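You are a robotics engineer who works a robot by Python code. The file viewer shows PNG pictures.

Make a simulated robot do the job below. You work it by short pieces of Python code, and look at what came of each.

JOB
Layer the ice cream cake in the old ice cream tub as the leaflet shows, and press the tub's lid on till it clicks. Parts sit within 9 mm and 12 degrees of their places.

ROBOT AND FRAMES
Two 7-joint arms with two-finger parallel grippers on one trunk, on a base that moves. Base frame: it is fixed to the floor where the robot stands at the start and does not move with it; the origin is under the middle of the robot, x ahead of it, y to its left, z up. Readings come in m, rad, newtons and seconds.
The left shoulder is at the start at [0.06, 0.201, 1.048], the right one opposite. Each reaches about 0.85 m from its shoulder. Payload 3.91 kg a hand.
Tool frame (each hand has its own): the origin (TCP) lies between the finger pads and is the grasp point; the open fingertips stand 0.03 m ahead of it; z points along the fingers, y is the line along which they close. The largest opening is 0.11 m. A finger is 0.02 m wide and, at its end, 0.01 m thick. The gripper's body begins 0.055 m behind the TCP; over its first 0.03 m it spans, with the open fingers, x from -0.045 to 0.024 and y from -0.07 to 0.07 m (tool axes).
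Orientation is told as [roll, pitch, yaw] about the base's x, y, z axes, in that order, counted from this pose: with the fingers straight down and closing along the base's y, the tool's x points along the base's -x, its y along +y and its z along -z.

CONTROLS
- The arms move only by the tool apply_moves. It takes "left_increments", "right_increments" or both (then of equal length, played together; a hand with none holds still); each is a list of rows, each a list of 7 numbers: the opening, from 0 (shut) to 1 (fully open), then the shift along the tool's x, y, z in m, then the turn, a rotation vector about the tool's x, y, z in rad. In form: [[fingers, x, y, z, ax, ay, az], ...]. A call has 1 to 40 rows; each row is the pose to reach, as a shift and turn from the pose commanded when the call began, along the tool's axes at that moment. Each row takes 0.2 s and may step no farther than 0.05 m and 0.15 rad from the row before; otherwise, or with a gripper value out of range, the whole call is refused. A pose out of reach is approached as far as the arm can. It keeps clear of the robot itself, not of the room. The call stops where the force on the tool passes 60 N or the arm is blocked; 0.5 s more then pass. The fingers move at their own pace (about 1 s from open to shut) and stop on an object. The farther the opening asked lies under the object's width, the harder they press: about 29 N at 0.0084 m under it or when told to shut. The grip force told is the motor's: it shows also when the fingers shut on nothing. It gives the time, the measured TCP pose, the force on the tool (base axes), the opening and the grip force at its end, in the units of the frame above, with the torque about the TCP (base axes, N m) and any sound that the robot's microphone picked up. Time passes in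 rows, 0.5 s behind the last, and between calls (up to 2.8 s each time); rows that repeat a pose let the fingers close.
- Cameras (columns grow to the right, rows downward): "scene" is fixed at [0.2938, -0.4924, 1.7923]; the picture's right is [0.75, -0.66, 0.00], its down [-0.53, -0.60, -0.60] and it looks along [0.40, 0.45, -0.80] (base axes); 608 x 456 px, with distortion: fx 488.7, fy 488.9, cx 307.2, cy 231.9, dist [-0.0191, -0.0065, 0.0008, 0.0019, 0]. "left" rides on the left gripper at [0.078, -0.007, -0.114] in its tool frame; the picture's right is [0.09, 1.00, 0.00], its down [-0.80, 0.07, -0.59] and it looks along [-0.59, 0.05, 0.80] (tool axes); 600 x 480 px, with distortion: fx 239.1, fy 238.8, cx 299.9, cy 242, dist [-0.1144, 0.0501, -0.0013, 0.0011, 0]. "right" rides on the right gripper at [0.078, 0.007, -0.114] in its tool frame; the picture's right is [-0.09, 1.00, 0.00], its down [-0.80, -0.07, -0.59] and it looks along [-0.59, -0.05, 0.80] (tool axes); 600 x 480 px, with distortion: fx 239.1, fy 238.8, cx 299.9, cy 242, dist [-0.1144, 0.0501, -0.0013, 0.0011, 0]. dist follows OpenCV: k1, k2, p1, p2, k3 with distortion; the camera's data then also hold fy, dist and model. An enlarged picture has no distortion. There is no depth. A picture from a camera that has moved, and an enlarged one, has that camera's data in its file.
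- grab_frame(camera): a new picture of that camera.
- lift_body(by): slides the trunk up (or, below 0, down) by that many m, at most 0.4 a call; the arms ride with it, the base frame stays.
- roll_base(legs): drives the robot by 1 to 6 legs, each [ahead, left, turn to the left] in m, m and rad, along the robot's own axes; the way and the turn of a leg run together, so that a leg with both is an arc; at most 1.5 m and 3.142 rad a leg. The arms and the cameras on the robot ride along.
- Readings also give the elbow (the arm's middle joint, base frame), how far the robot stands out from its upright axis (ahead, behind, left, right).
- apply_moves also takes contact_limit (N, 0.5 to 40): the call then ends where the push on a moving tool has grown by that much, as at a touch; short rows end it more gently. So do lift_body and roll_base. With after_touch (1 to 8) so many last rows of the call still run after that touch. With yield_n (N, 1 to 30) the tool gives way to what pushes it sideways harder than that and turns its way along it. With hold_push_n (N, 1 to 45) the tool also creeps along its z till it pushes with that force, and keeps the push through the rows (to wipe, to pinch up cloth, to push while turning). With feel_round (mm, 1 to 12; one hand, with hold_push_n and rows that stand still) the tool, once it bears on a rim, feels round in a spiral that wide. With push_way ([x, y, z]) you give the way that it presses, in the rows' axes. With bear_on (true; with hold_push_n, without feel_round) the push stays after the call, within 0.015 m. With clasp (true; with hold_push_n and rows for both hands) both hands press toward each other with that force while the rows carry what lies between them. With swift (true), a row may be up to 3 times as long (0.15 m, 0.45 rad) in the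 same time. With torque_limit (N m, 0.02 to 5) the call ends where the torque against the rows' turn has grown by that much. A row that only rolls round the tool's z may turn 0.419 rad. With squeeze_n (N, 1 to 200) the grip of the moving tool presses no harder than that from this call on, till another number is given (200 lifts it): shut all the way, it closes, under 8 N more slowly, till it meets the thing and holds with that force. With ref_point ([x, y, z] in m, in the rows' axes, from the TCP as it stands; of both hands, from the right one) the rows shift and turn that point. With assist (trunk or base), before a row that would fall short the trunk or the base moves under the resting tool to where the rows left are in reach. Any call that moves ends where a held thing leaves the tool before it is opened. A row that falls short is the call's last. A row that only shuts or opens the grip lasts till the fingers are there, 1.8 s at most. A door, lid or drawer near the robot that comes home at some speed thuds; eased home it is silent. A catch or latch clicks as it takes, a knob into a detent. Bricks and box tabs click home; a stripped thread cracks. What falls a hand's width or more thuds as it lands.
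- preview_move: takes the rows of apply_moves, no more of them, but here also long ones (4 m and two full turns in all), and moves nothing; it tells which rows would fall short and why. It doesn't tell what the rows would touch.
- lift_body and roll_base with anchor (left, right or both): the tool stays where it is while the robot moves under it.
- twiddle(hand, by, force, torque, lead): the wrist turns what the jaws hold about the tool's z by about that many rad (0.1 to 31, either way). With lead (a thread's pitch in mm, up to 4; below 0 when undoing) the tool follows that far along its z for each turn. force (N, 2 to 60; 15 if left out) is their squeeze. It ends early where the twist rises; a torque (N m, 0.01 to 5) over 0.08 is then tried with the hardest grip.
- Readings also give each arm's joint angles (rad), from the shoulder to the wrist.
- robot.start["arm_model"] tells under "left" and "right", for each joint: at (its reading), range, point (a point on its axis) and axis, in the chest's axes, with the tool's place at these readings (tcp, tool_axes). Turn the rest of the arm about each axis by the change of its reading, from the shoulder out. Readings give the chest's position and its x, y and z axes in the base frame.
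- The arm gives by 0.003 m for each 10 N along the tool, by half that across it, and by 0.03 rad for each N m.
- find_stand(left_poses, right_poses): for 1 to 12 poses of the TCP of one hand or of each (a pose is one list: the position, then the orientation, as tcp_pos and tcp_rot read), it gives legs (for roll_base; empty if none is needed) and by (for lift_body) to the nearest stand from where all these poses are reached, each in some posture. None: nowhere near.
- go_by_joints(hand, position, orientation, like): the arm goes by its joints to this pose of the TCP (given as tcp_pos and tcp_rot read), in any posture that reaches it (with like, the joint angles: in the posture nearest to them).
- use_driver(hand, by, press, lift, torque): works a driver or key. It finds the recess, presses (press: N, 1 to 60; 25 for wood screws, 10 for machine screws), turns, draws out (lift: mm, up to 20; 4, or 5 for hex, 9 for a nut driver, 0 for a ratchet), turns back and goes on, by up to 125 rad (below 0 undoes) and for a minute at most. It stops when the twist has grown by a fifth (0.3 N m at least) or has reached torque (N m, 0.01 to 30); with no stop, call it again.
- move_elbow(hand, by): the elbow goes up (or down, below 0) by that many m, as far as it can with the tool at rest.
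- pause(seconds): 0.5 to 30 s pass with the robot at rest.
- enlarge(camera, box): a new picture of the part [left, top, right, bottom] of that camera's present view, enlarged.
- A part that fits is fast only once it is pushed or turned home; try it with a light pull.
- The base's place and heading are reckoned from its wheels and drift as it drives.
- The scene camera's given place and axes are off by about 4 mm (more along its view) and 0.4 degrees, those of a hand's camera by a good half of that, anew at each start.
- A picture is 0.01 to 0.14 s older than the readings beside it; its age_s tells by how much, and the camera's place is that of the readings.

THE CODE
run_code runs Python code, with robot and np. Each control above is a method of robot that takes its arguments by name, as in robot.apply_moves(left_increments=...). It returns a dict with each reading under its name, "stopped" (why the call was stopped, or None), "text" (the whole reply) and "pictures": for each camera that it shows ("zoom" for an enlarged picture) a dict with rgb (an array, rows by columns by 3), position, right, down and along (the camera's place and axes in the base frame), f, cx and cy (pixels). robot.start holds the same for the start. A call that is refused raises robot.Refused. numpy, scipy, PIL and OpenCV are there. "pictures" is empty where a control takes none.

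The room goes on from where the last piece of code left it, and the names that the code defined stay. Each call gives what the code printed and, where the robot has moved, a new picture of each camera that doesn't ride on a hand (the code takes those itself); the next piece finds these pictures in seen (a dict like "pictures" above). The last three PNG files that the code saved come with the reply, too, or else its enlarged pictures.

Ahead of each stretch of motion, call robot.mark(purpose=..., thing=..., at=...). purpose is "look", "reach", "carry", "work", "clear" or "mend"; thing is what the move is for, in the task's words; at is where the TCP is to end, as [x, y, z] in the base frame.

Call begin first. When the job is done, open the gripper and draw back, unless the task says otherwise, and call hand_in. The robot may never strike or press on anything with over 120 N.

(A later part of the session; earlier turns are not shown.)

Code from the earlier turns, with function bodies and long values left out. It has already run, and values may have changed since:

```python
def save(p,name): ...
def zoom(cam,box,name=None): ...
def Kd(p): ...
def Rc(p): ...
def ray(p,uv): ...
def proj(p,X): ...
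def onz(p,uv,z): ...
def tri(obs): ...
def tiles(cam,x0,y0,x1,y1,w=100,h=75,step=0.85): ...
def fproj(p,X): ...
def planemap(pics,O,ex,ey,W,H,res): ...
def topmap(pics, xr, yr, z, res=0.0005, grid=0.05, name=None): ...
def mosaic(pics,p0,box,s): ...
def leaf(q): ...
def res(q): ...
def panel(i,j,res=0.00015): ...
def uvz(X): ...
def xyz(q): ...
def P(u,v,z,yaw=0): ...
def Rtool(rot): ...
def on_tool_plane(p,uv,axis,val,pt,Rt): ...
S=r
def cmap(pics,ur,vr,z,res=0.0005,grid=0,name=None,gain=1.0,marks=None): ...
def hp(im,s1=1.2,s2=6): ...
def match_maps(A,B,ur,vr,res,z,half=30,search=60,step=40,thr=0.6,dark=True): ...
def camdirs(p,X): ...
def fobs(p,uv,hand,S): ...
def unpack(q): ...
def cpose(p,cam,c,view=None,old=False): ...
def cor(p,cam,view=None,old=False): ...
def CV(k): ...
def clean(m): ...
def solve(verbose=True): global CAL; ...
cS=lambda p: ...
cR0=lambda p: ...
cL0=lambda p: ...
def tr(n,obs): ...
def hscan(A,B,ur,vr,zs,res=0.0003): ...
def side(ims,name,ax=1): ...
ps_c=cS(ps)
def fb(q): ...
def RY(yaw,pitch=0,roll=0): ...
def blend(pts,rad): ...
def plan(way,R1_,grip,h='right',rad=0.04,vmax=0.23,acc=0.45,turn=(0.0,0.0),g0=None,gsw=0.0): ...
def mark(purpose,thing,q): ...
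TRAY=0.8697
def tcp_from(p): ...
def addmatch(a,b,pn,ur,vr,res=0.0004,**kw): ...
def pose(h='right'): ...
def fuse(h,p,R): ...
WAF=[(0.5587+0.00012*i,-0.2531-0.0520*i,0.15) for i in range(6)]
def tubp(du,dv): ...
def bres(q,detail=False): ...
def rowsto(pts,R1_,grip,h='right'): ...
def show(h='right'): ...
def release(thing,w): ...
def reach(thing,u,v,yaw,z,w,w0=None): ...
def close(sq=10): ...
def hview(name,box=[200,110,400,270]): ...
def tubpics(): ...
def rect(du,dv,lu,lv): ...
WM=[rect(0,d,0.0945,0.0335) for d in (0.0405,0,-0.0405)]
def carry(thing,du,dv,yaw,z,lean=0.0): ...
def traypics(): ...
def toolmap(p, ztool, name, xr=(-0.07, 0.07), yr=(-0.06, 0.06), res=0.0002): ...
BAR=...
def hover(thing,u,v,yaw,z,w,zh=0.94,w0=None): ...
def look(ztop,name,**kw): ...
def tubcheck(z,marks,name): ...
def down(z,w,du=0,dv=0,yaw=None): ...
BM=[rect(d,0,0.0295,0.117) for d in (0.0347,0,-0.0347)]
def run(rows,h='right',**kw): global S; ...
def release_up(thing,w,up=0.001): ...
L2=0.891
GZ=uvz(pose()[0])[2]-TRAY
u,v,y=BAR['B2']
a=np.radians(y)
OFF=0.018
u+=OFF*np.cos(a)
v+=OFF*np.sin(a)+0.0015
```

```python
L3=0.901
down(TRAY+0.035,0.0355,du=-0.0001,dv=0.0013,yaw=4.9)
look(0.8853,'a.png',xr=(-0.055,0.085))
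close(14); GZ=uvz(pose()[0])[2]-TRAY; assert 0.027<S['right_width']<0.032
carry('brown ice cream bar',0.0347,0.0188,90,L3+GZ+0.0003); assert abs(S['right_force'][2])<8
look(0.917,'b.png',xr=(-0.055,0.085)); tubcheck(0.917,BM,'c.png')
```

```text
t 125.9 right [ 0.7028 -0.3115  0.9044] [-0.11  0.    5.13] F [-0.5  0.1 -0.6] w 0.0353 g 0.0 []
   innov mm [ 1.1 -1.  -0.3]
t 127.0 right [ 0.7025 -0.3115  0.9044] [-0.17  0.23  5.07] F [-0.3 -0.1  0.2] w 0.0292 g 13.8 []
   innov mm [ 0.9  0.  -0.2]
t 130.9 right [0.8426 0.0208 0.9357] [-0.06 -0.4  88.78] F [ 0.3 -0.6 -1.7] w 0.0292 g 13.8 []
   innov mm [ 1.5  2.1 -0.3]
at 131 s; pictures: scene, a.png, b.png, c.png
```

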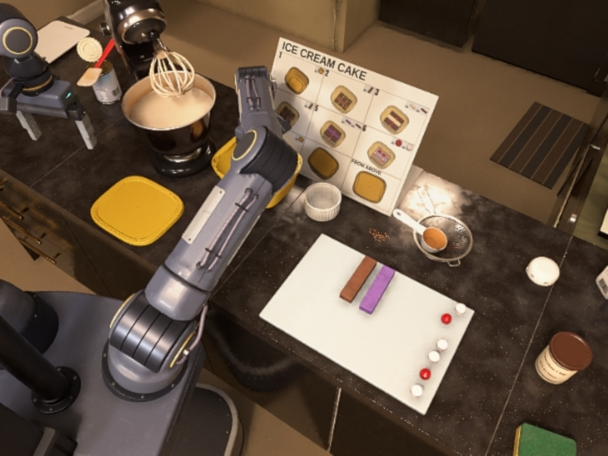

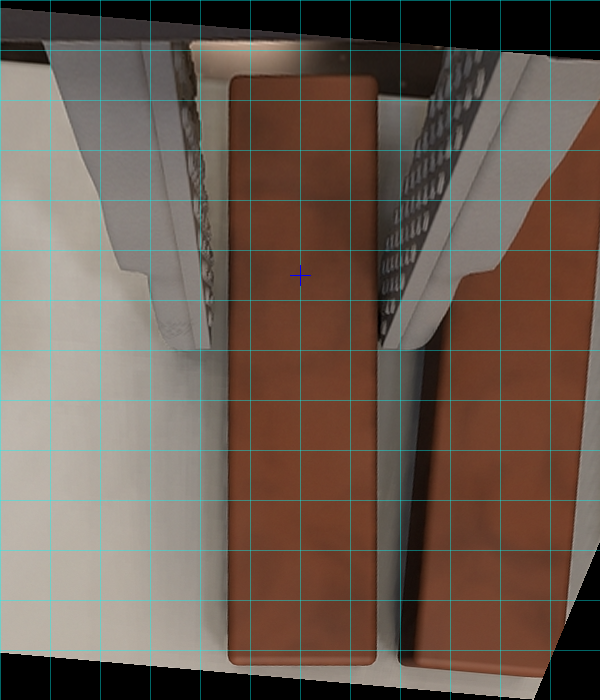

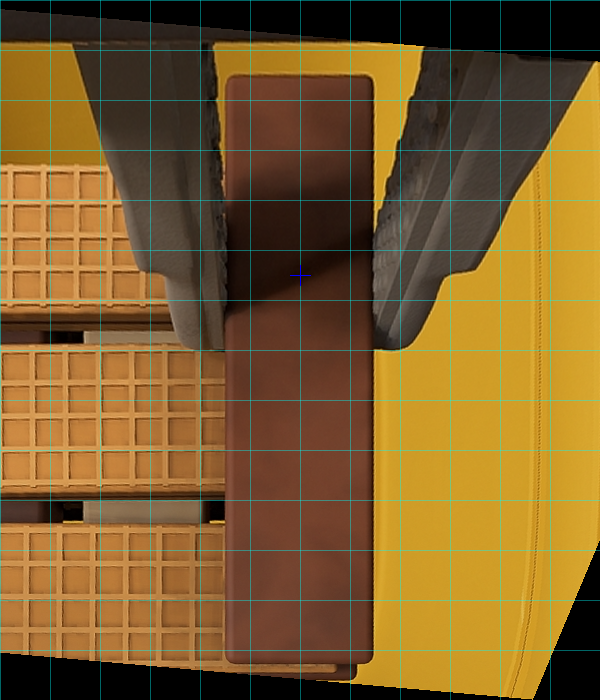

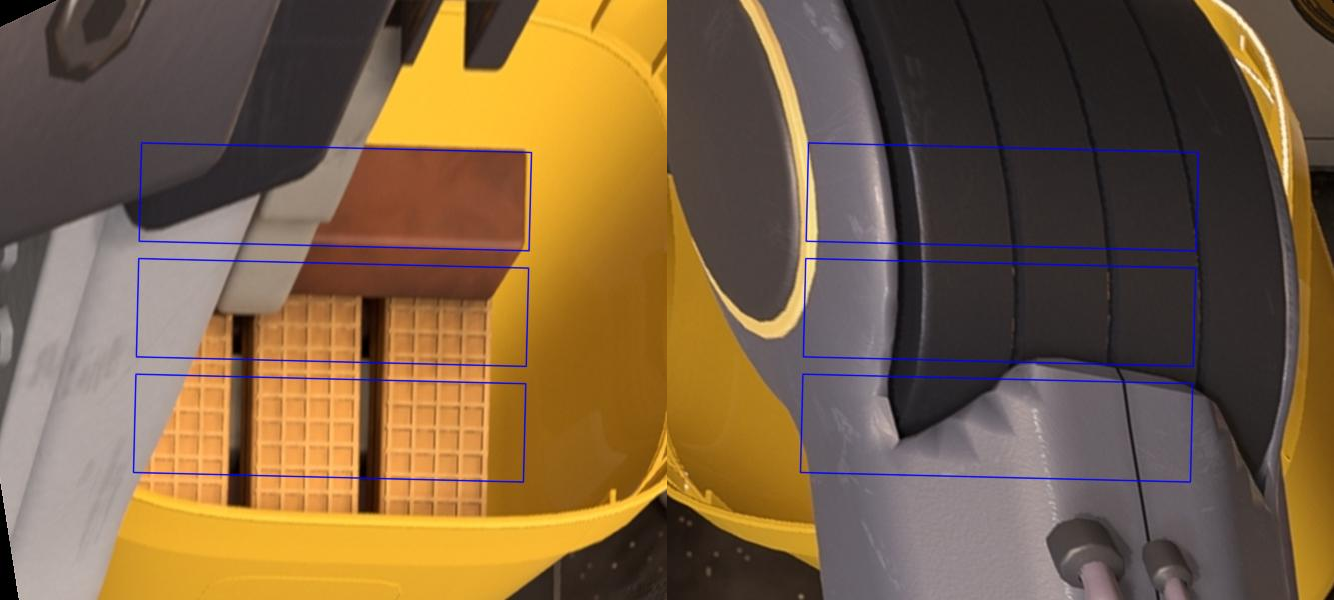

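```python
release('brown ice cream bar',0.036)
u,v,y=BAR['B3']; hover('brown ice cream bar',u,v,y,0.904,0.036,zh=0.935)
look(0.8853,'b.png'); tubcheck(0.9165,BM,'c.png')
```

```text
t 132.0 right [0.8428 0.0202 0.936 ] [ 0.06 -0.4  88.78] F [ 0.2 -0.8  0. ] w 0.0381 g 0.1 []
   innov mm [0.1 0.4 0. ]
t 135.9 right [ 0.6854 -0.3565  0.9356] [ 0.11  0.   -0.2 ] F [0.6 0.3 0.2] w 0.0351 g 0.0 []
   innov mm [-0.2 -0.4  1.4]
at 136 s; pictures: scene, b.png, c.png
```

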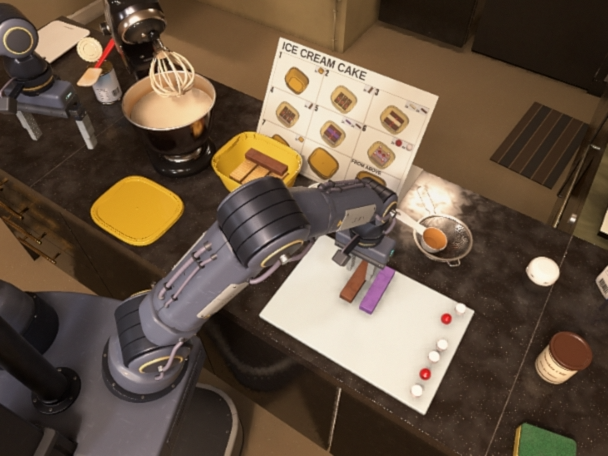

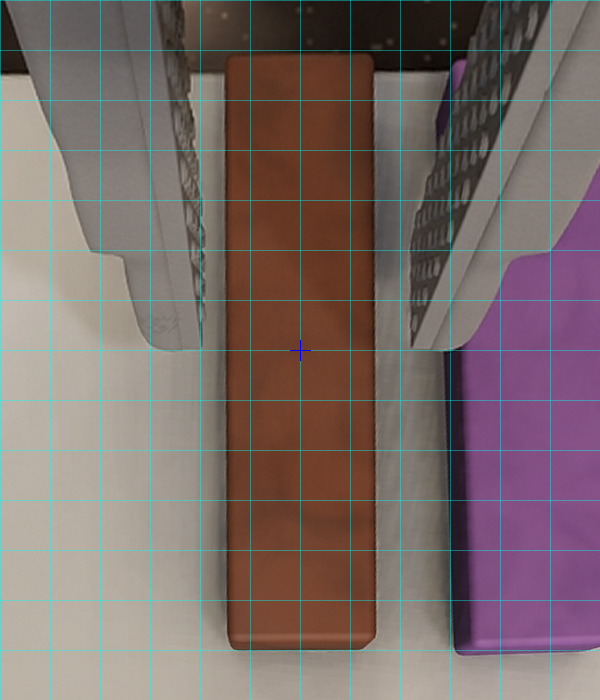

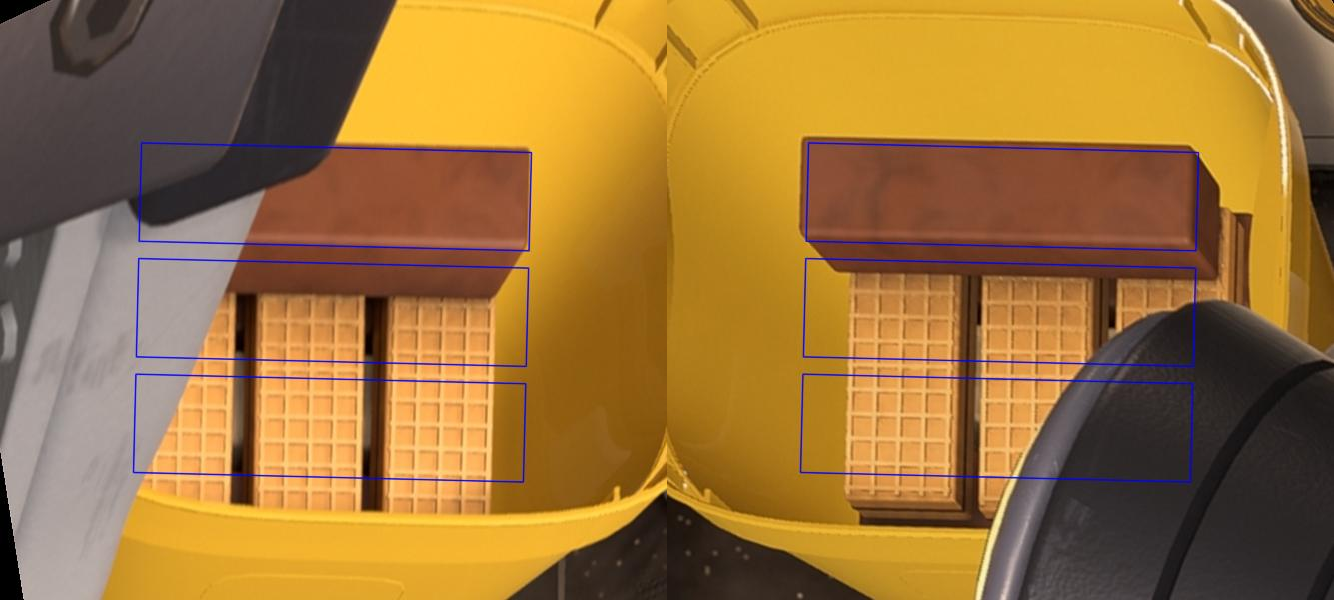

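```python
down(TRAY+0.034,0.036,du=0.0008)
look(0.8853,'a.png')
close(); GZ=uvz(pose()[0])[2]-TRAY; assert 0.027<S['right_width']<0.032
carry('brown ice cream bar',-0.0347,0,90,L3+GZ+0.0002); assert abs(S['right_force'][2])<8
release('brown ice cream bar',0.035)
u,v,y=BAR['P']; hover('purple ice cream bar',u,v,y,0.910,0.046,w0=0.035)
look(0.8853,'b.png'); tubcheck(0.917,BM,'c.png')
```

```text
t 137.8 right [ 0.686  -0.3558  0.904 ] [ 0.11 -0.11 -0.09] F [-0.5 -0.4  0.3] w 0.0351 g 0.1 []
   innov mm [-0.5  0.1  0.7]
t 138.9 right [ 0.6856 -0.3557  0.9039] [-0.29 -0.06 -0.2 ] F [ 0.7 -0.3  0.7] w 0.0295 g 8.4 []
   innov mm [-0.2  1.1 -0. ]
t 143.0 right [0.7708 0.0017 0.937 ] [ 0.06 -0.17 88.61] F [-0.3  0.4 -0.2] w 0.0295 g 8.5 []
   innov mm [-1.2  0.4  1.9]
t 143.5 right [0.7705 0.0021 0.937 ] [ 0.06 -0.17 88.61] F [ 0.4 -1.2  0.2] w 0.0355 g 0.0 []
   innov mm [-0.4  0.5  0.2]
t 147.4 right [ 0.683  -0.405   0.9362] [ 0.   -0.17  2.03] F [ 0.4 -0.5 -0.6] w 0.0465 g 0.1 []
   innov mm [-1.7 -1.9 -3.2]
at 147 s; pictures: scene, a.png, b.png, c.png
```

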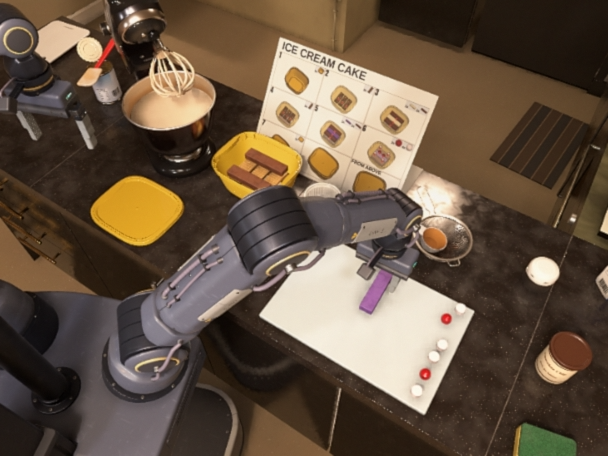

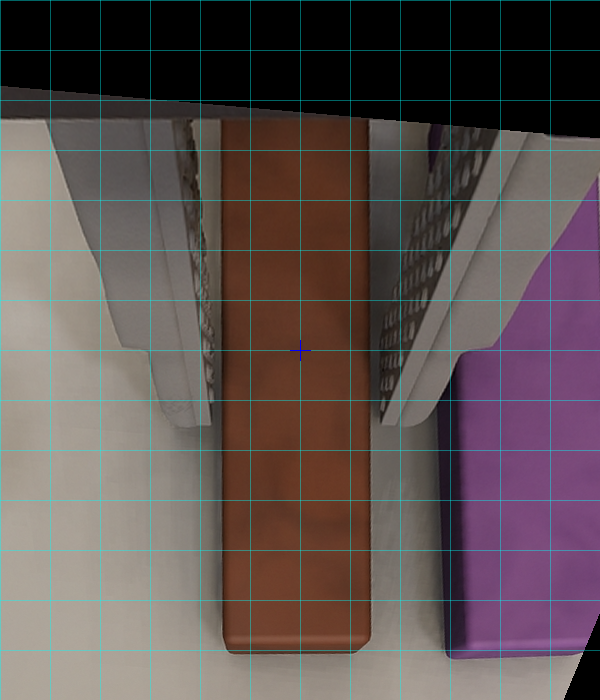

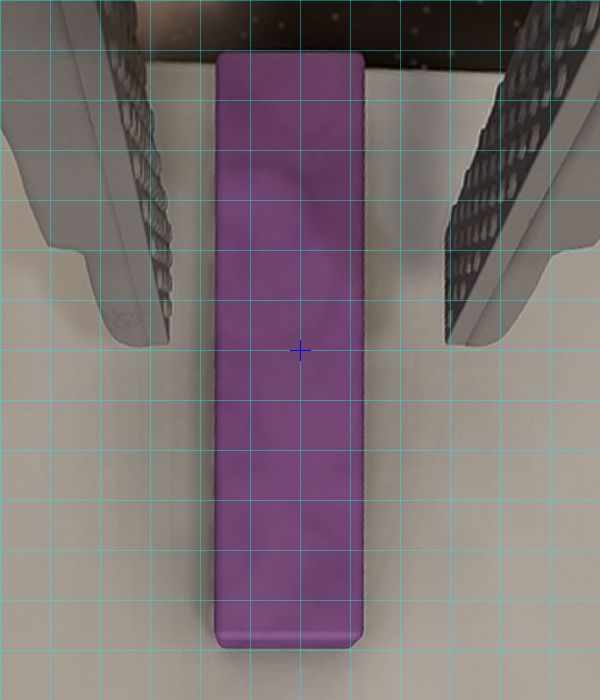

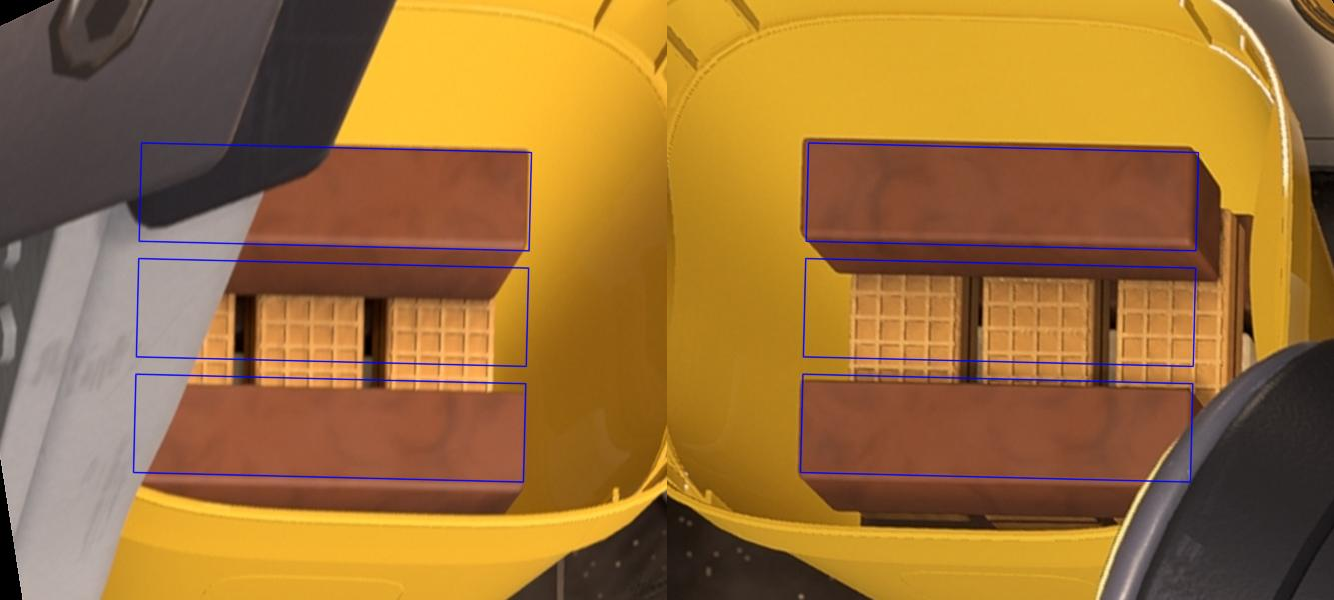

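```python
down(0.910,0.046,du=0.001,dv=0.002)
close(); assert 0.027<S['right_width']<0.032
carry('purple ice cream bar',0,0,90,0.917+0.0322)
look(0.925,'a.png')
TP=traypics()
cmap(TP,(0.50,0.76),(-0.61,-0.53),0.8853,0.00025,0.01,'b.png')
zoom('scene',[432,296,476,329],'c.png');
```

```text
t 149.1 right [ 0.6849 -0.4008  0.9109] [ 0.   -0.17  2.03] F [ 0.3 -0.5  0.1] w 0.0465 g 0.1 []
   innov mm [-0.2  1.2  1.4]
t 150.8 right [ 0.6845 -0.4006  0.9107] [-0.23  0.06  1.92] F [0.4 0.4 1. ] w 0.0294 g 8.0 []
   innov mm [0.1 1.8 0.2]
t 154.8 right [0.8067 0.0024 0.9476] [ 0.23 -0.11 88.55] F [-0.2 -0.1 -1.2] w 0.0294 g 7.8 []
   innov mm [ 0.3  1.5 -0.9]
at 155 s; pictures: scene, a.png, b.png, c.png
```

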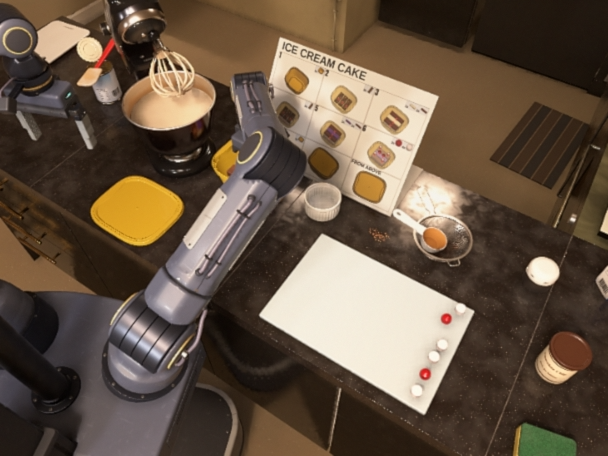

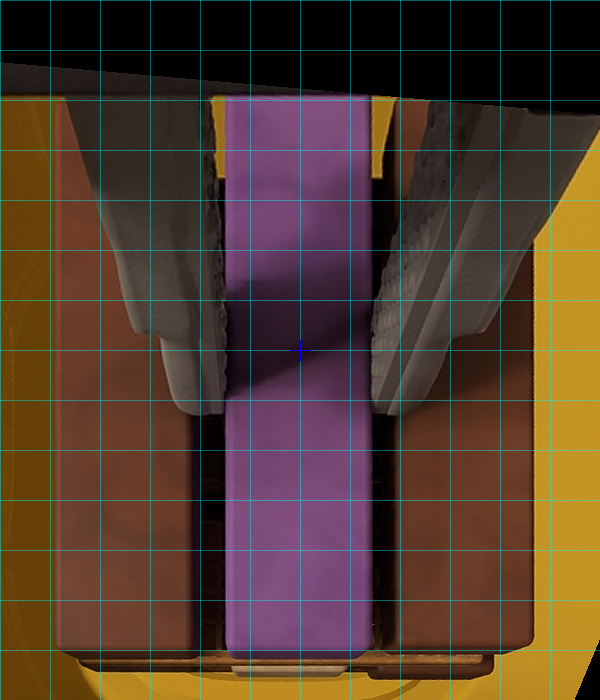

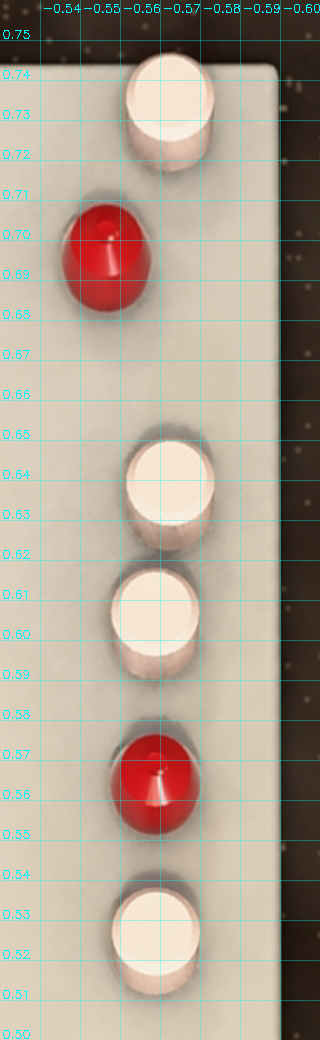

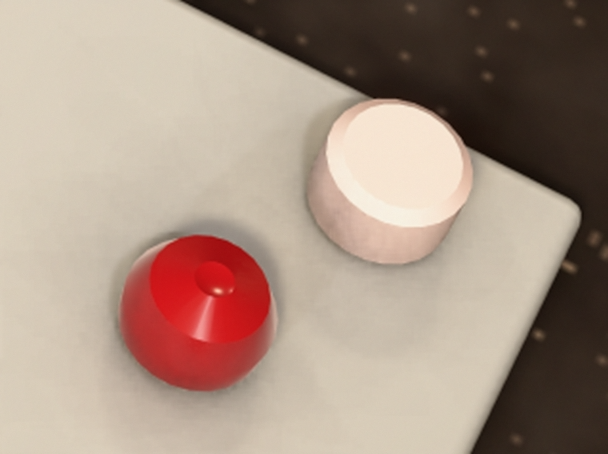

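```python
TOP={'M3':(0.5275,-0.569),'C1':(0.5685,-0.569),'M2':(0.6073,-0.5687),'M1':(0.640,-0.5723),'C0':(0.7015,-0.5565),'M0':(0.7367,-0.5723)}
def circ(du,dv,r=0.011): return [tubp(du+r*np.cos(a),dv+r*np.sin(a)) for a in np.linspace(0,2*np.pi,30)]
TM=[circ(a*0.0347,b*0.0396) for a in (1,-1) for b in (1,-1)]+[circ(0,b*0.0199) for b in (1,-1)]
print('can',uvz(onz(ps_c,[(550,340),(568,352)],0.96)))
release_up('purple ice cream bar',0.035); look(0.917,'a.png')
u,v=TOP['M3']; hover('marshmallow',u,v,0,0.903,0.042,zh=0.938,w0=0.035)
look(0.884,'b.png'); tubcheck(0.917,BM,'c.png')
```

```text
can [[ 0.7152 -0.7349  0.96  ]
 [ 0.7096 -0.7696  0.96  ]]
t 155.5 right [0.8069 0.0018 0.9497] [ 0.    0.34 88.55] F [ 0.5 -0.8  0.1] w 0.0354 g 0.0 []
   innov mm [0.3 0.4 0.1]
t 160.3 right [ 0.5275 -0.5688  0.9387] [-0.29  0.11 -0.09] F [-0.6 -1.3 -0.1] w 0.0429 g 0.0 []
   innov mm [-0.  -0.3  0.6]
at 160 s; pictures: scene, a.png, b.png, c.png
```

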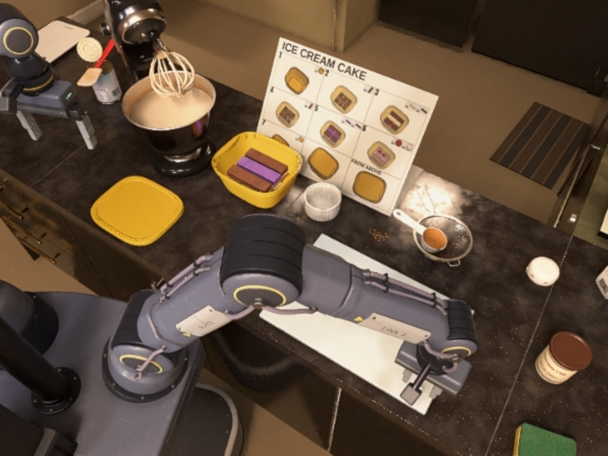

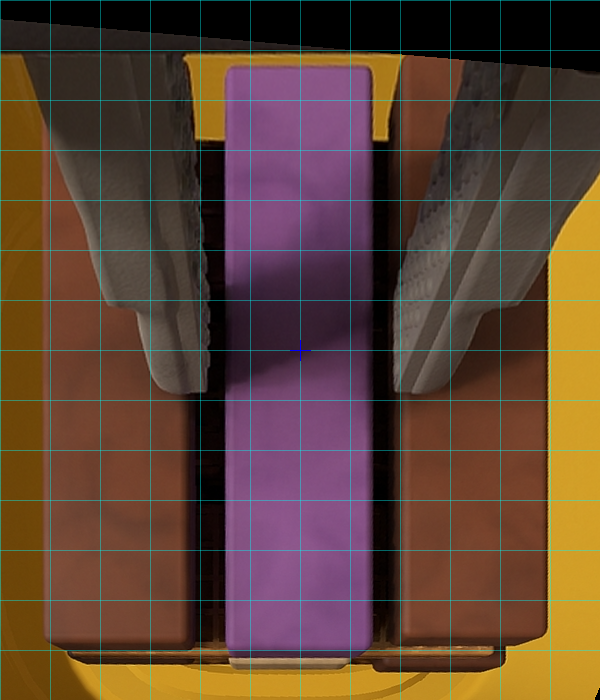

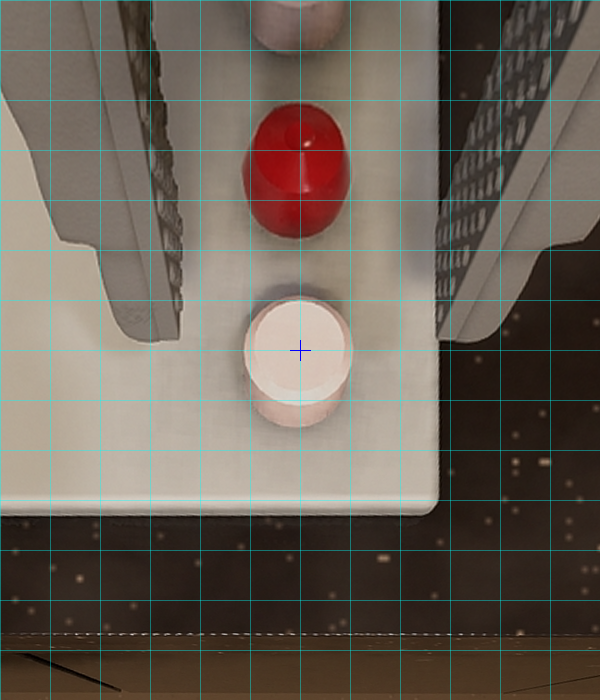

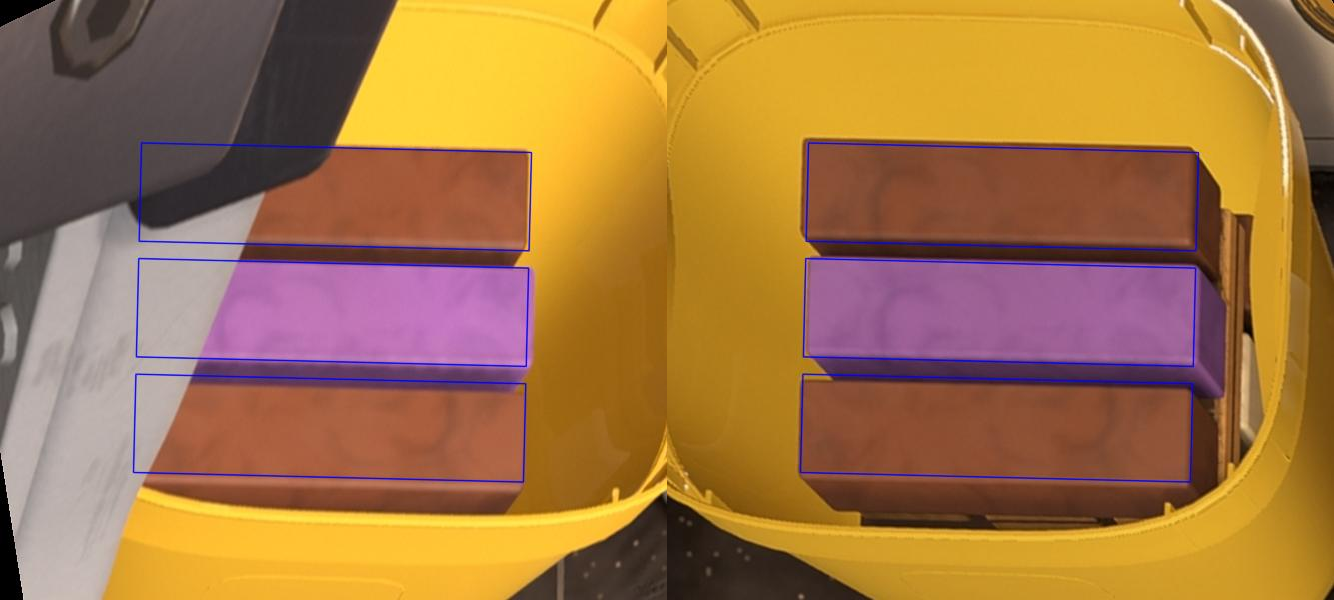

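```python
L4=0.917
def topping(thing,du,dv,lean=0.0,pu=0,pv=0,zg=0.033):
    down(TRAY+zg,0.036,du=pu,dv=pv)
    close(8); GZ=uvz(pose()[0])[2]-TRAY; look(0.884,'t3.jpg',xr=(-0.03,0.03)); assert 0.017<S['right_width']<0.024
    carry(thing,du,dv,0,L4+GZ+0.0003,lean=lean); assert abs(S['right_force'][2])<8
    release(thing,0.029); look(0.932,'t4.jpg',xr=(-0.05,0.05)); side(['t3.jpg','t4.jpg'],'a.png',0)
topping('marshmallow',0.0347,0.0396,lean=0.008)
u,v=TOP['C1']; hover('cherry',u,v,0,0.902,0.042,zh=0.938,w0=0.029)
look(0.883,'b.png'); tubcheck(0.9315,TM,'c.png')
```

```text
t 162.3 right [ 0.5292 -0.5689  0.9027] [0.   0.17 0.03] F [ 0.1  0.5 -0.5] w 0.0369 g 0.0 []
   innov mm [ 1.6 -0.9  0.3]
t 163.8 right [ 0.5284 -0.5704  0.9027] [ 0.11 -0.23  0.08] F [ 0.4 -0.1  0.9] w 0.0213 g 7.0 []
   innov mm [ 0.4 -0.8 -0.1]
t 168.9 right [0.8401 0.0389 0.9511] [ 0.    0.06 -1.46] F [-0.3  0.1 -0.4] w 0.0213 g 6.9 []
   innov mm [-2.  -0.5  1.5]
t 169.7 right [0.8404 0.0385 0.9512] [ 0.    0.06 -1.46] F [ 0.2 -0.8 -0.4] w 0.0294 g 0.1 []
   innov mm [-0.3 -0.3 -0.2]
t 174.7 right [ 0.5694 -0.5656  0.9377] [0.17 0.11 0.08] F [ 0.6 -0.9 -1. ] w 0.0421 g 0.0 []
   innov mm [ 1.5  2.2 -0.3]
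at 175 s; pictures: scene, a.png, b.png, c.png
```

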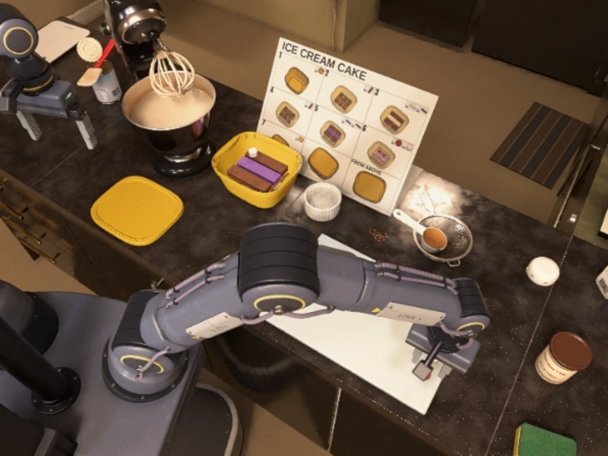

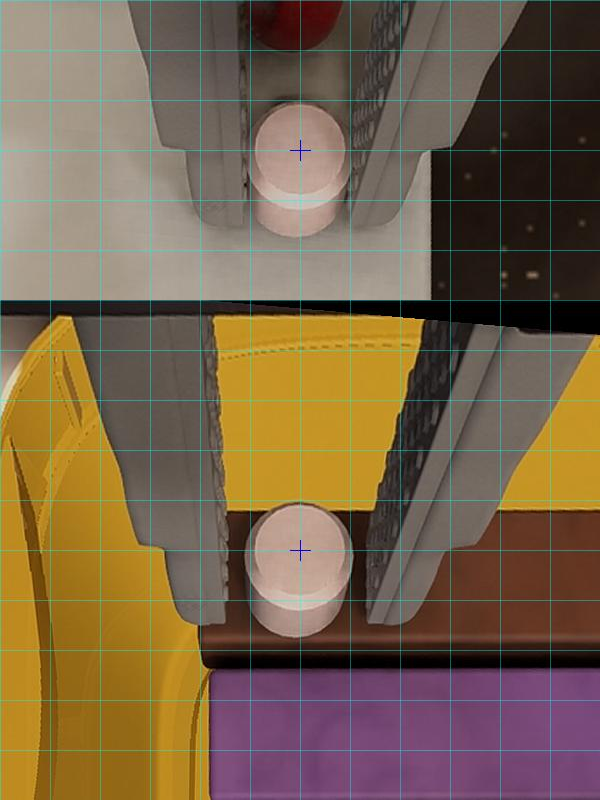

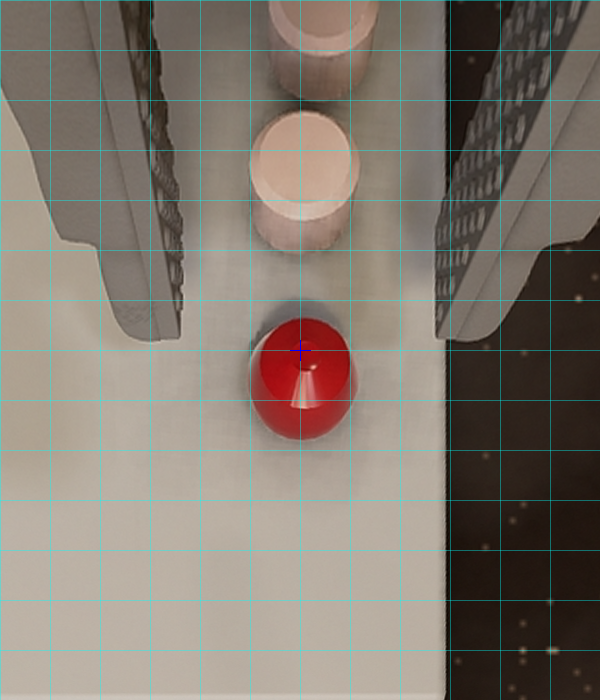

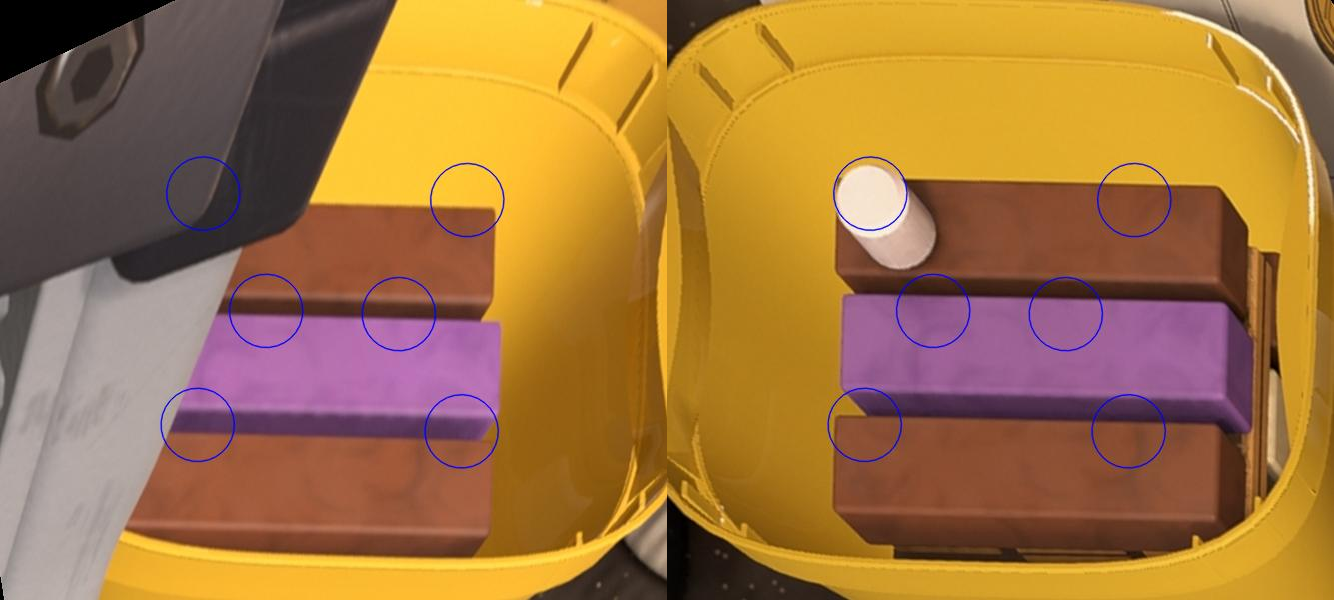

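```python
topping('cherry',0,0.0199,pu=-0.002,pv=-0.001,zg=0.032)
u,v=TOP['M2']; hover('marshmallow',u,v,0,0.903,0.042,zh=0.938,w0=0.029)
look(0.884,'b.png'); tubcheck(0.931,TM,'c.png')
```

```text
t 176.7 right [ 0.5689 -0.5688  0.9016] [0.29 0.17 0.08] F [-0.1 -0.1 -0.1] w 0.0361 g 0.0 []
   innov mm [ 0.8 -0.6 -0.1]
t 178.3 right [ 0.5692 -0.5686  0.9019] [0.17 0.   0.2 ] F [-0.3  0.2 -0.3] w 0.0219 g 7.2 []
   innov mm [1.3 0.1 0.3]
t 182.6 right [0.8068 0.0218 0.9475] [-0.23 -0.06 -1.46] F [ 0.5 -0.8  5.2] w 0.0219 g 6.9 []
   innov mm [-0.   0.7 -1.2]
t 184.4 right [0.808  0.0193 0.9484] [-0.17  0.11 -1.46] F [ 0.8 -0.4 -0.5] w 0.0287 g 0.1 []
   innov mm [ 1.2 -1.5 -0. ]
t 189.2 right [ 0.6081 -0.5719  0.9378] [ 0.11 -0.23  0.14] F [-0.1 -0.6  0.4] w 0.0419 g 0.0 []
   innov mm [ 1.1 -3.4  0.4]
at 189 s; pictures: scene, a.png, b.png, c.png
```

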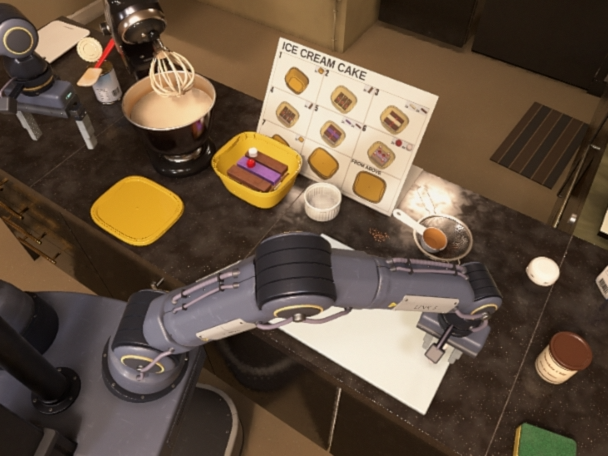

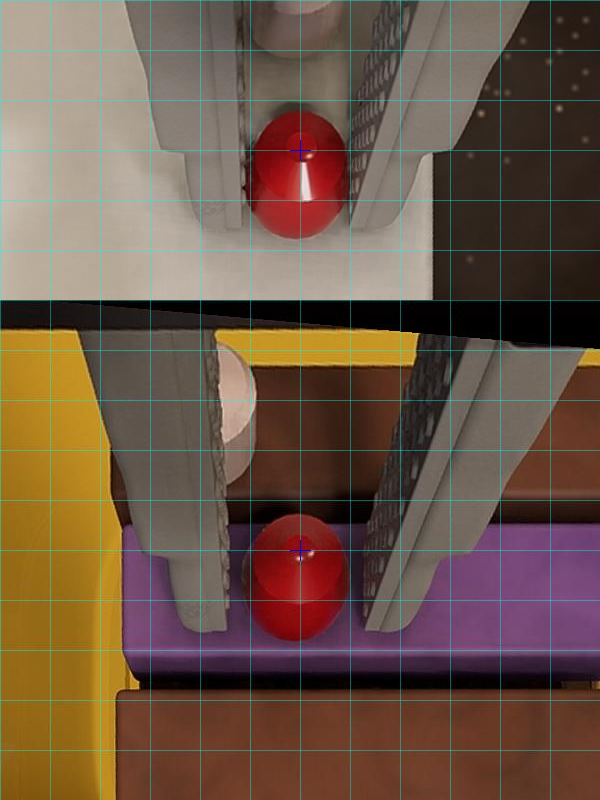

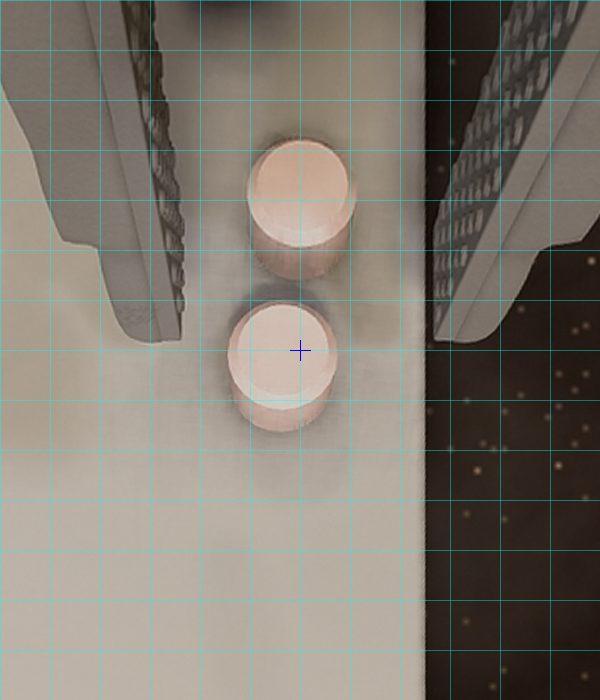

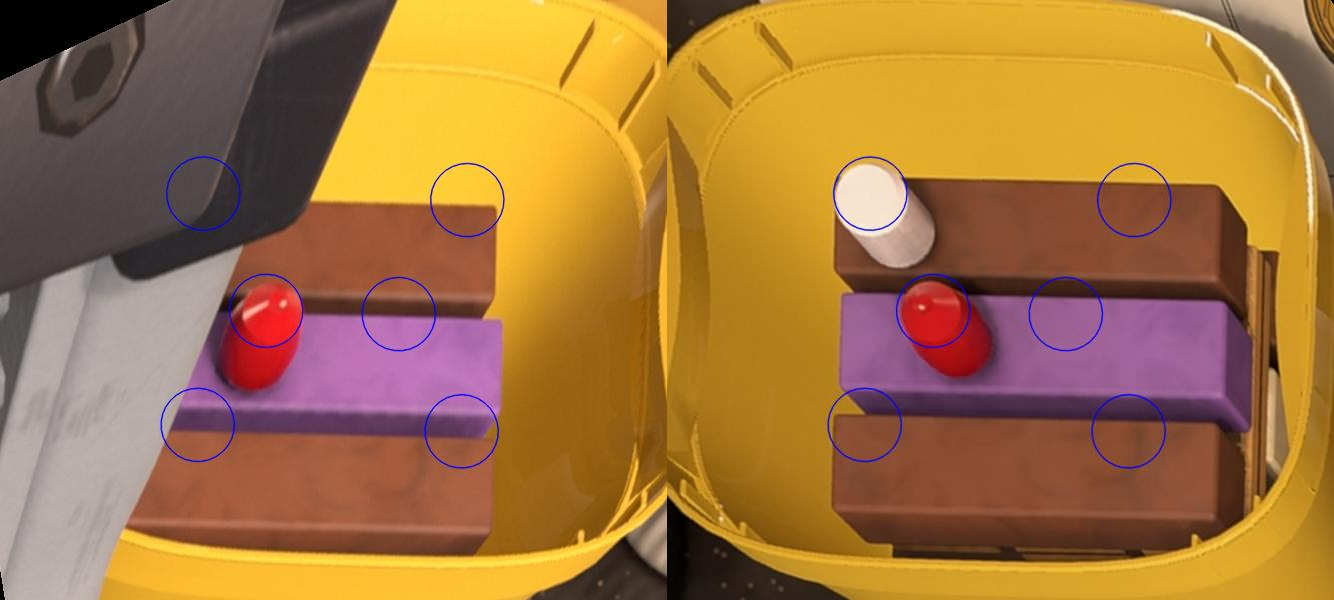

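```python
topping('marshmallow',-0.0347,0.0396,lean=0.008,pv=0.0034)
u,v=TOP['M1']; hover('marshmallow',u,v,0,0.903,0.042,zh=0.938,w0=0.029)
look(0.884,'b.png'); tubcheck(0.931,TM,'c.png')
```

```text
t 191.3 right [ 0.609  -0.5674  0.9018] [ 0.06 -0.06  0.08] F [-0.1 -0.2  0. ] w 0.0359 g 0.1 []
   innov mm [ 0.1  0.3 -1.1]
t 192.9 right [ 0.6088 -0.5678  0.9016] [-0.06  0.06  0.08] F [-0.5  0.7 -1.2] w 0.0212 g 7.5 []
   innov mm [ 0.7 -0.3 -0.7]
t 198.0 right [0.7727 0.0412 0.9488] [-0.23 -0.11 -1.41] F [-0.5  0.7 -0.3] w 0.0212 g 7.7 []
   innov mm [-0.3 -0.4 -0.4]
t 198.8 right [0.7745 0.0413 0.9489] [-0.23 -0.11 -1.52] F [-0.1  1.1  0. ] w 0.0293 g 0.1 []
   innov mm [ 2.   0.7 -0.6]
t 203.7 right [ 0.6387 -0.5705  0.9352] [ 0.23 -0.11 -0.2 ] F [-0.1  0.2  0. ] w 0.0421 g 0.0 []
   innov mm [-1.3  1.7 -1.2]
at 204 s; pictures: scene, a.png, b.png, c.png
```

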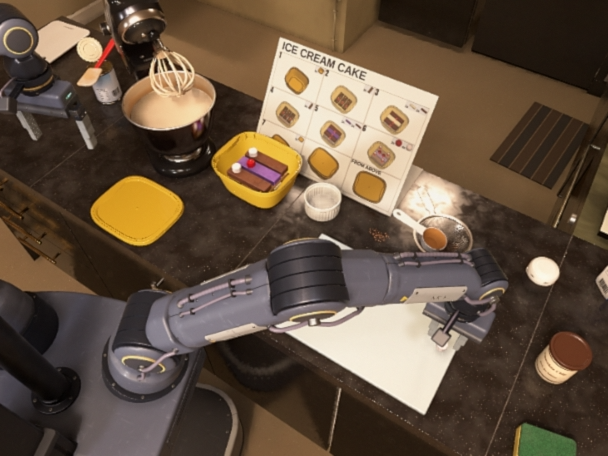

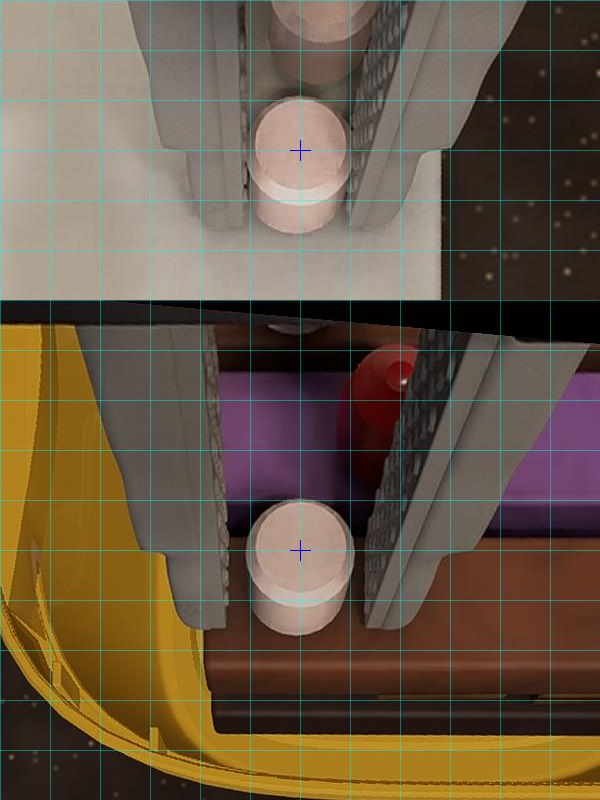

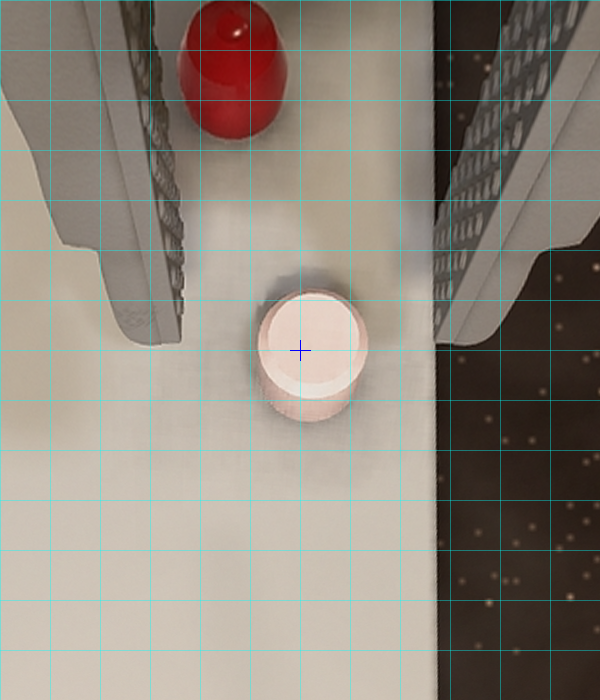

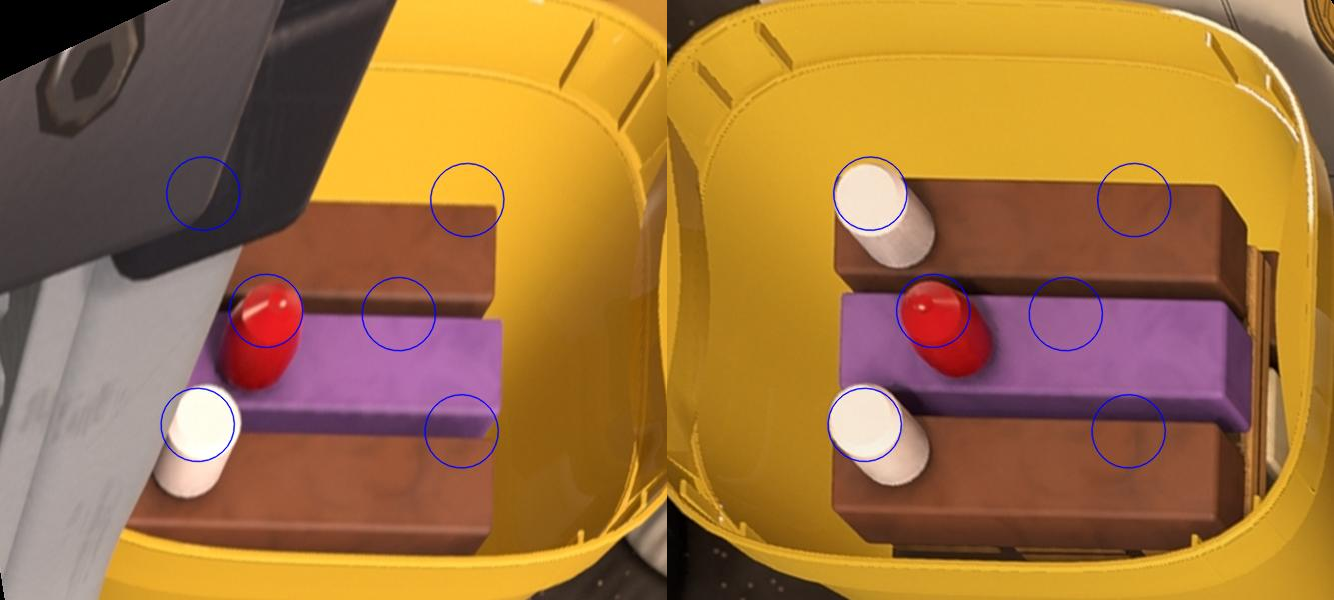

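```python
topping('marshmallow',0.0347,-0.0396,pu=0.0017,pv=-0.0026)
u,v=TOP['C0']; hover('cherry',u,v,0,0.902,0.042,zh=0.938,w0=0.029)
look(0.883,'b.png'); tubcheck(0.931,TM,'c.png')
```

```text
t 205.7 right [ 0.6421 -0.5756  0.9025] [ 0.34  0.11 -0.26] F [0.4 0.5 0.1] w 0.0359 g 0.0 []
   innov mm [ 1.2 -1.6  0.1]
t 207.2 right [ 0.6421 -0.5756  0.9023] [ 0.    0.17 -0.2 ] F [ 0.4 -0.2  1. ] w 0.0214 g 7.0 []
   innov mm [ 0.9 -1.4 -0.5]
t 211.3 right [ 0.8393 -0.0385  0.9494] [ 0.   -0.23 -1.35] F [ 1.3 -0.6  4. ] w 0.0214 g 7.6 []
   innov mm [-0.7  1.4 -0.3]
t 212.3 right [ 0.8394 -0.039   0.9494] [ 0.   -0.11 -1.35] F [ 0.2  0.3 -0.2] w 0.0291 g 0.0 []
   innov mm [-0.2  0.  -0.7]
t 216.2 right [ 0.7033 -0.5548  0.9377] [-0.17  0.17 -0.2 ] F [ 0.1 -0.  -0.4] w 0.0418 g 0.1 []
   innov mm [ 1.4  0.7 -0.2]
at 216 s; pictures: scene, a.png, b.png, c.png
```

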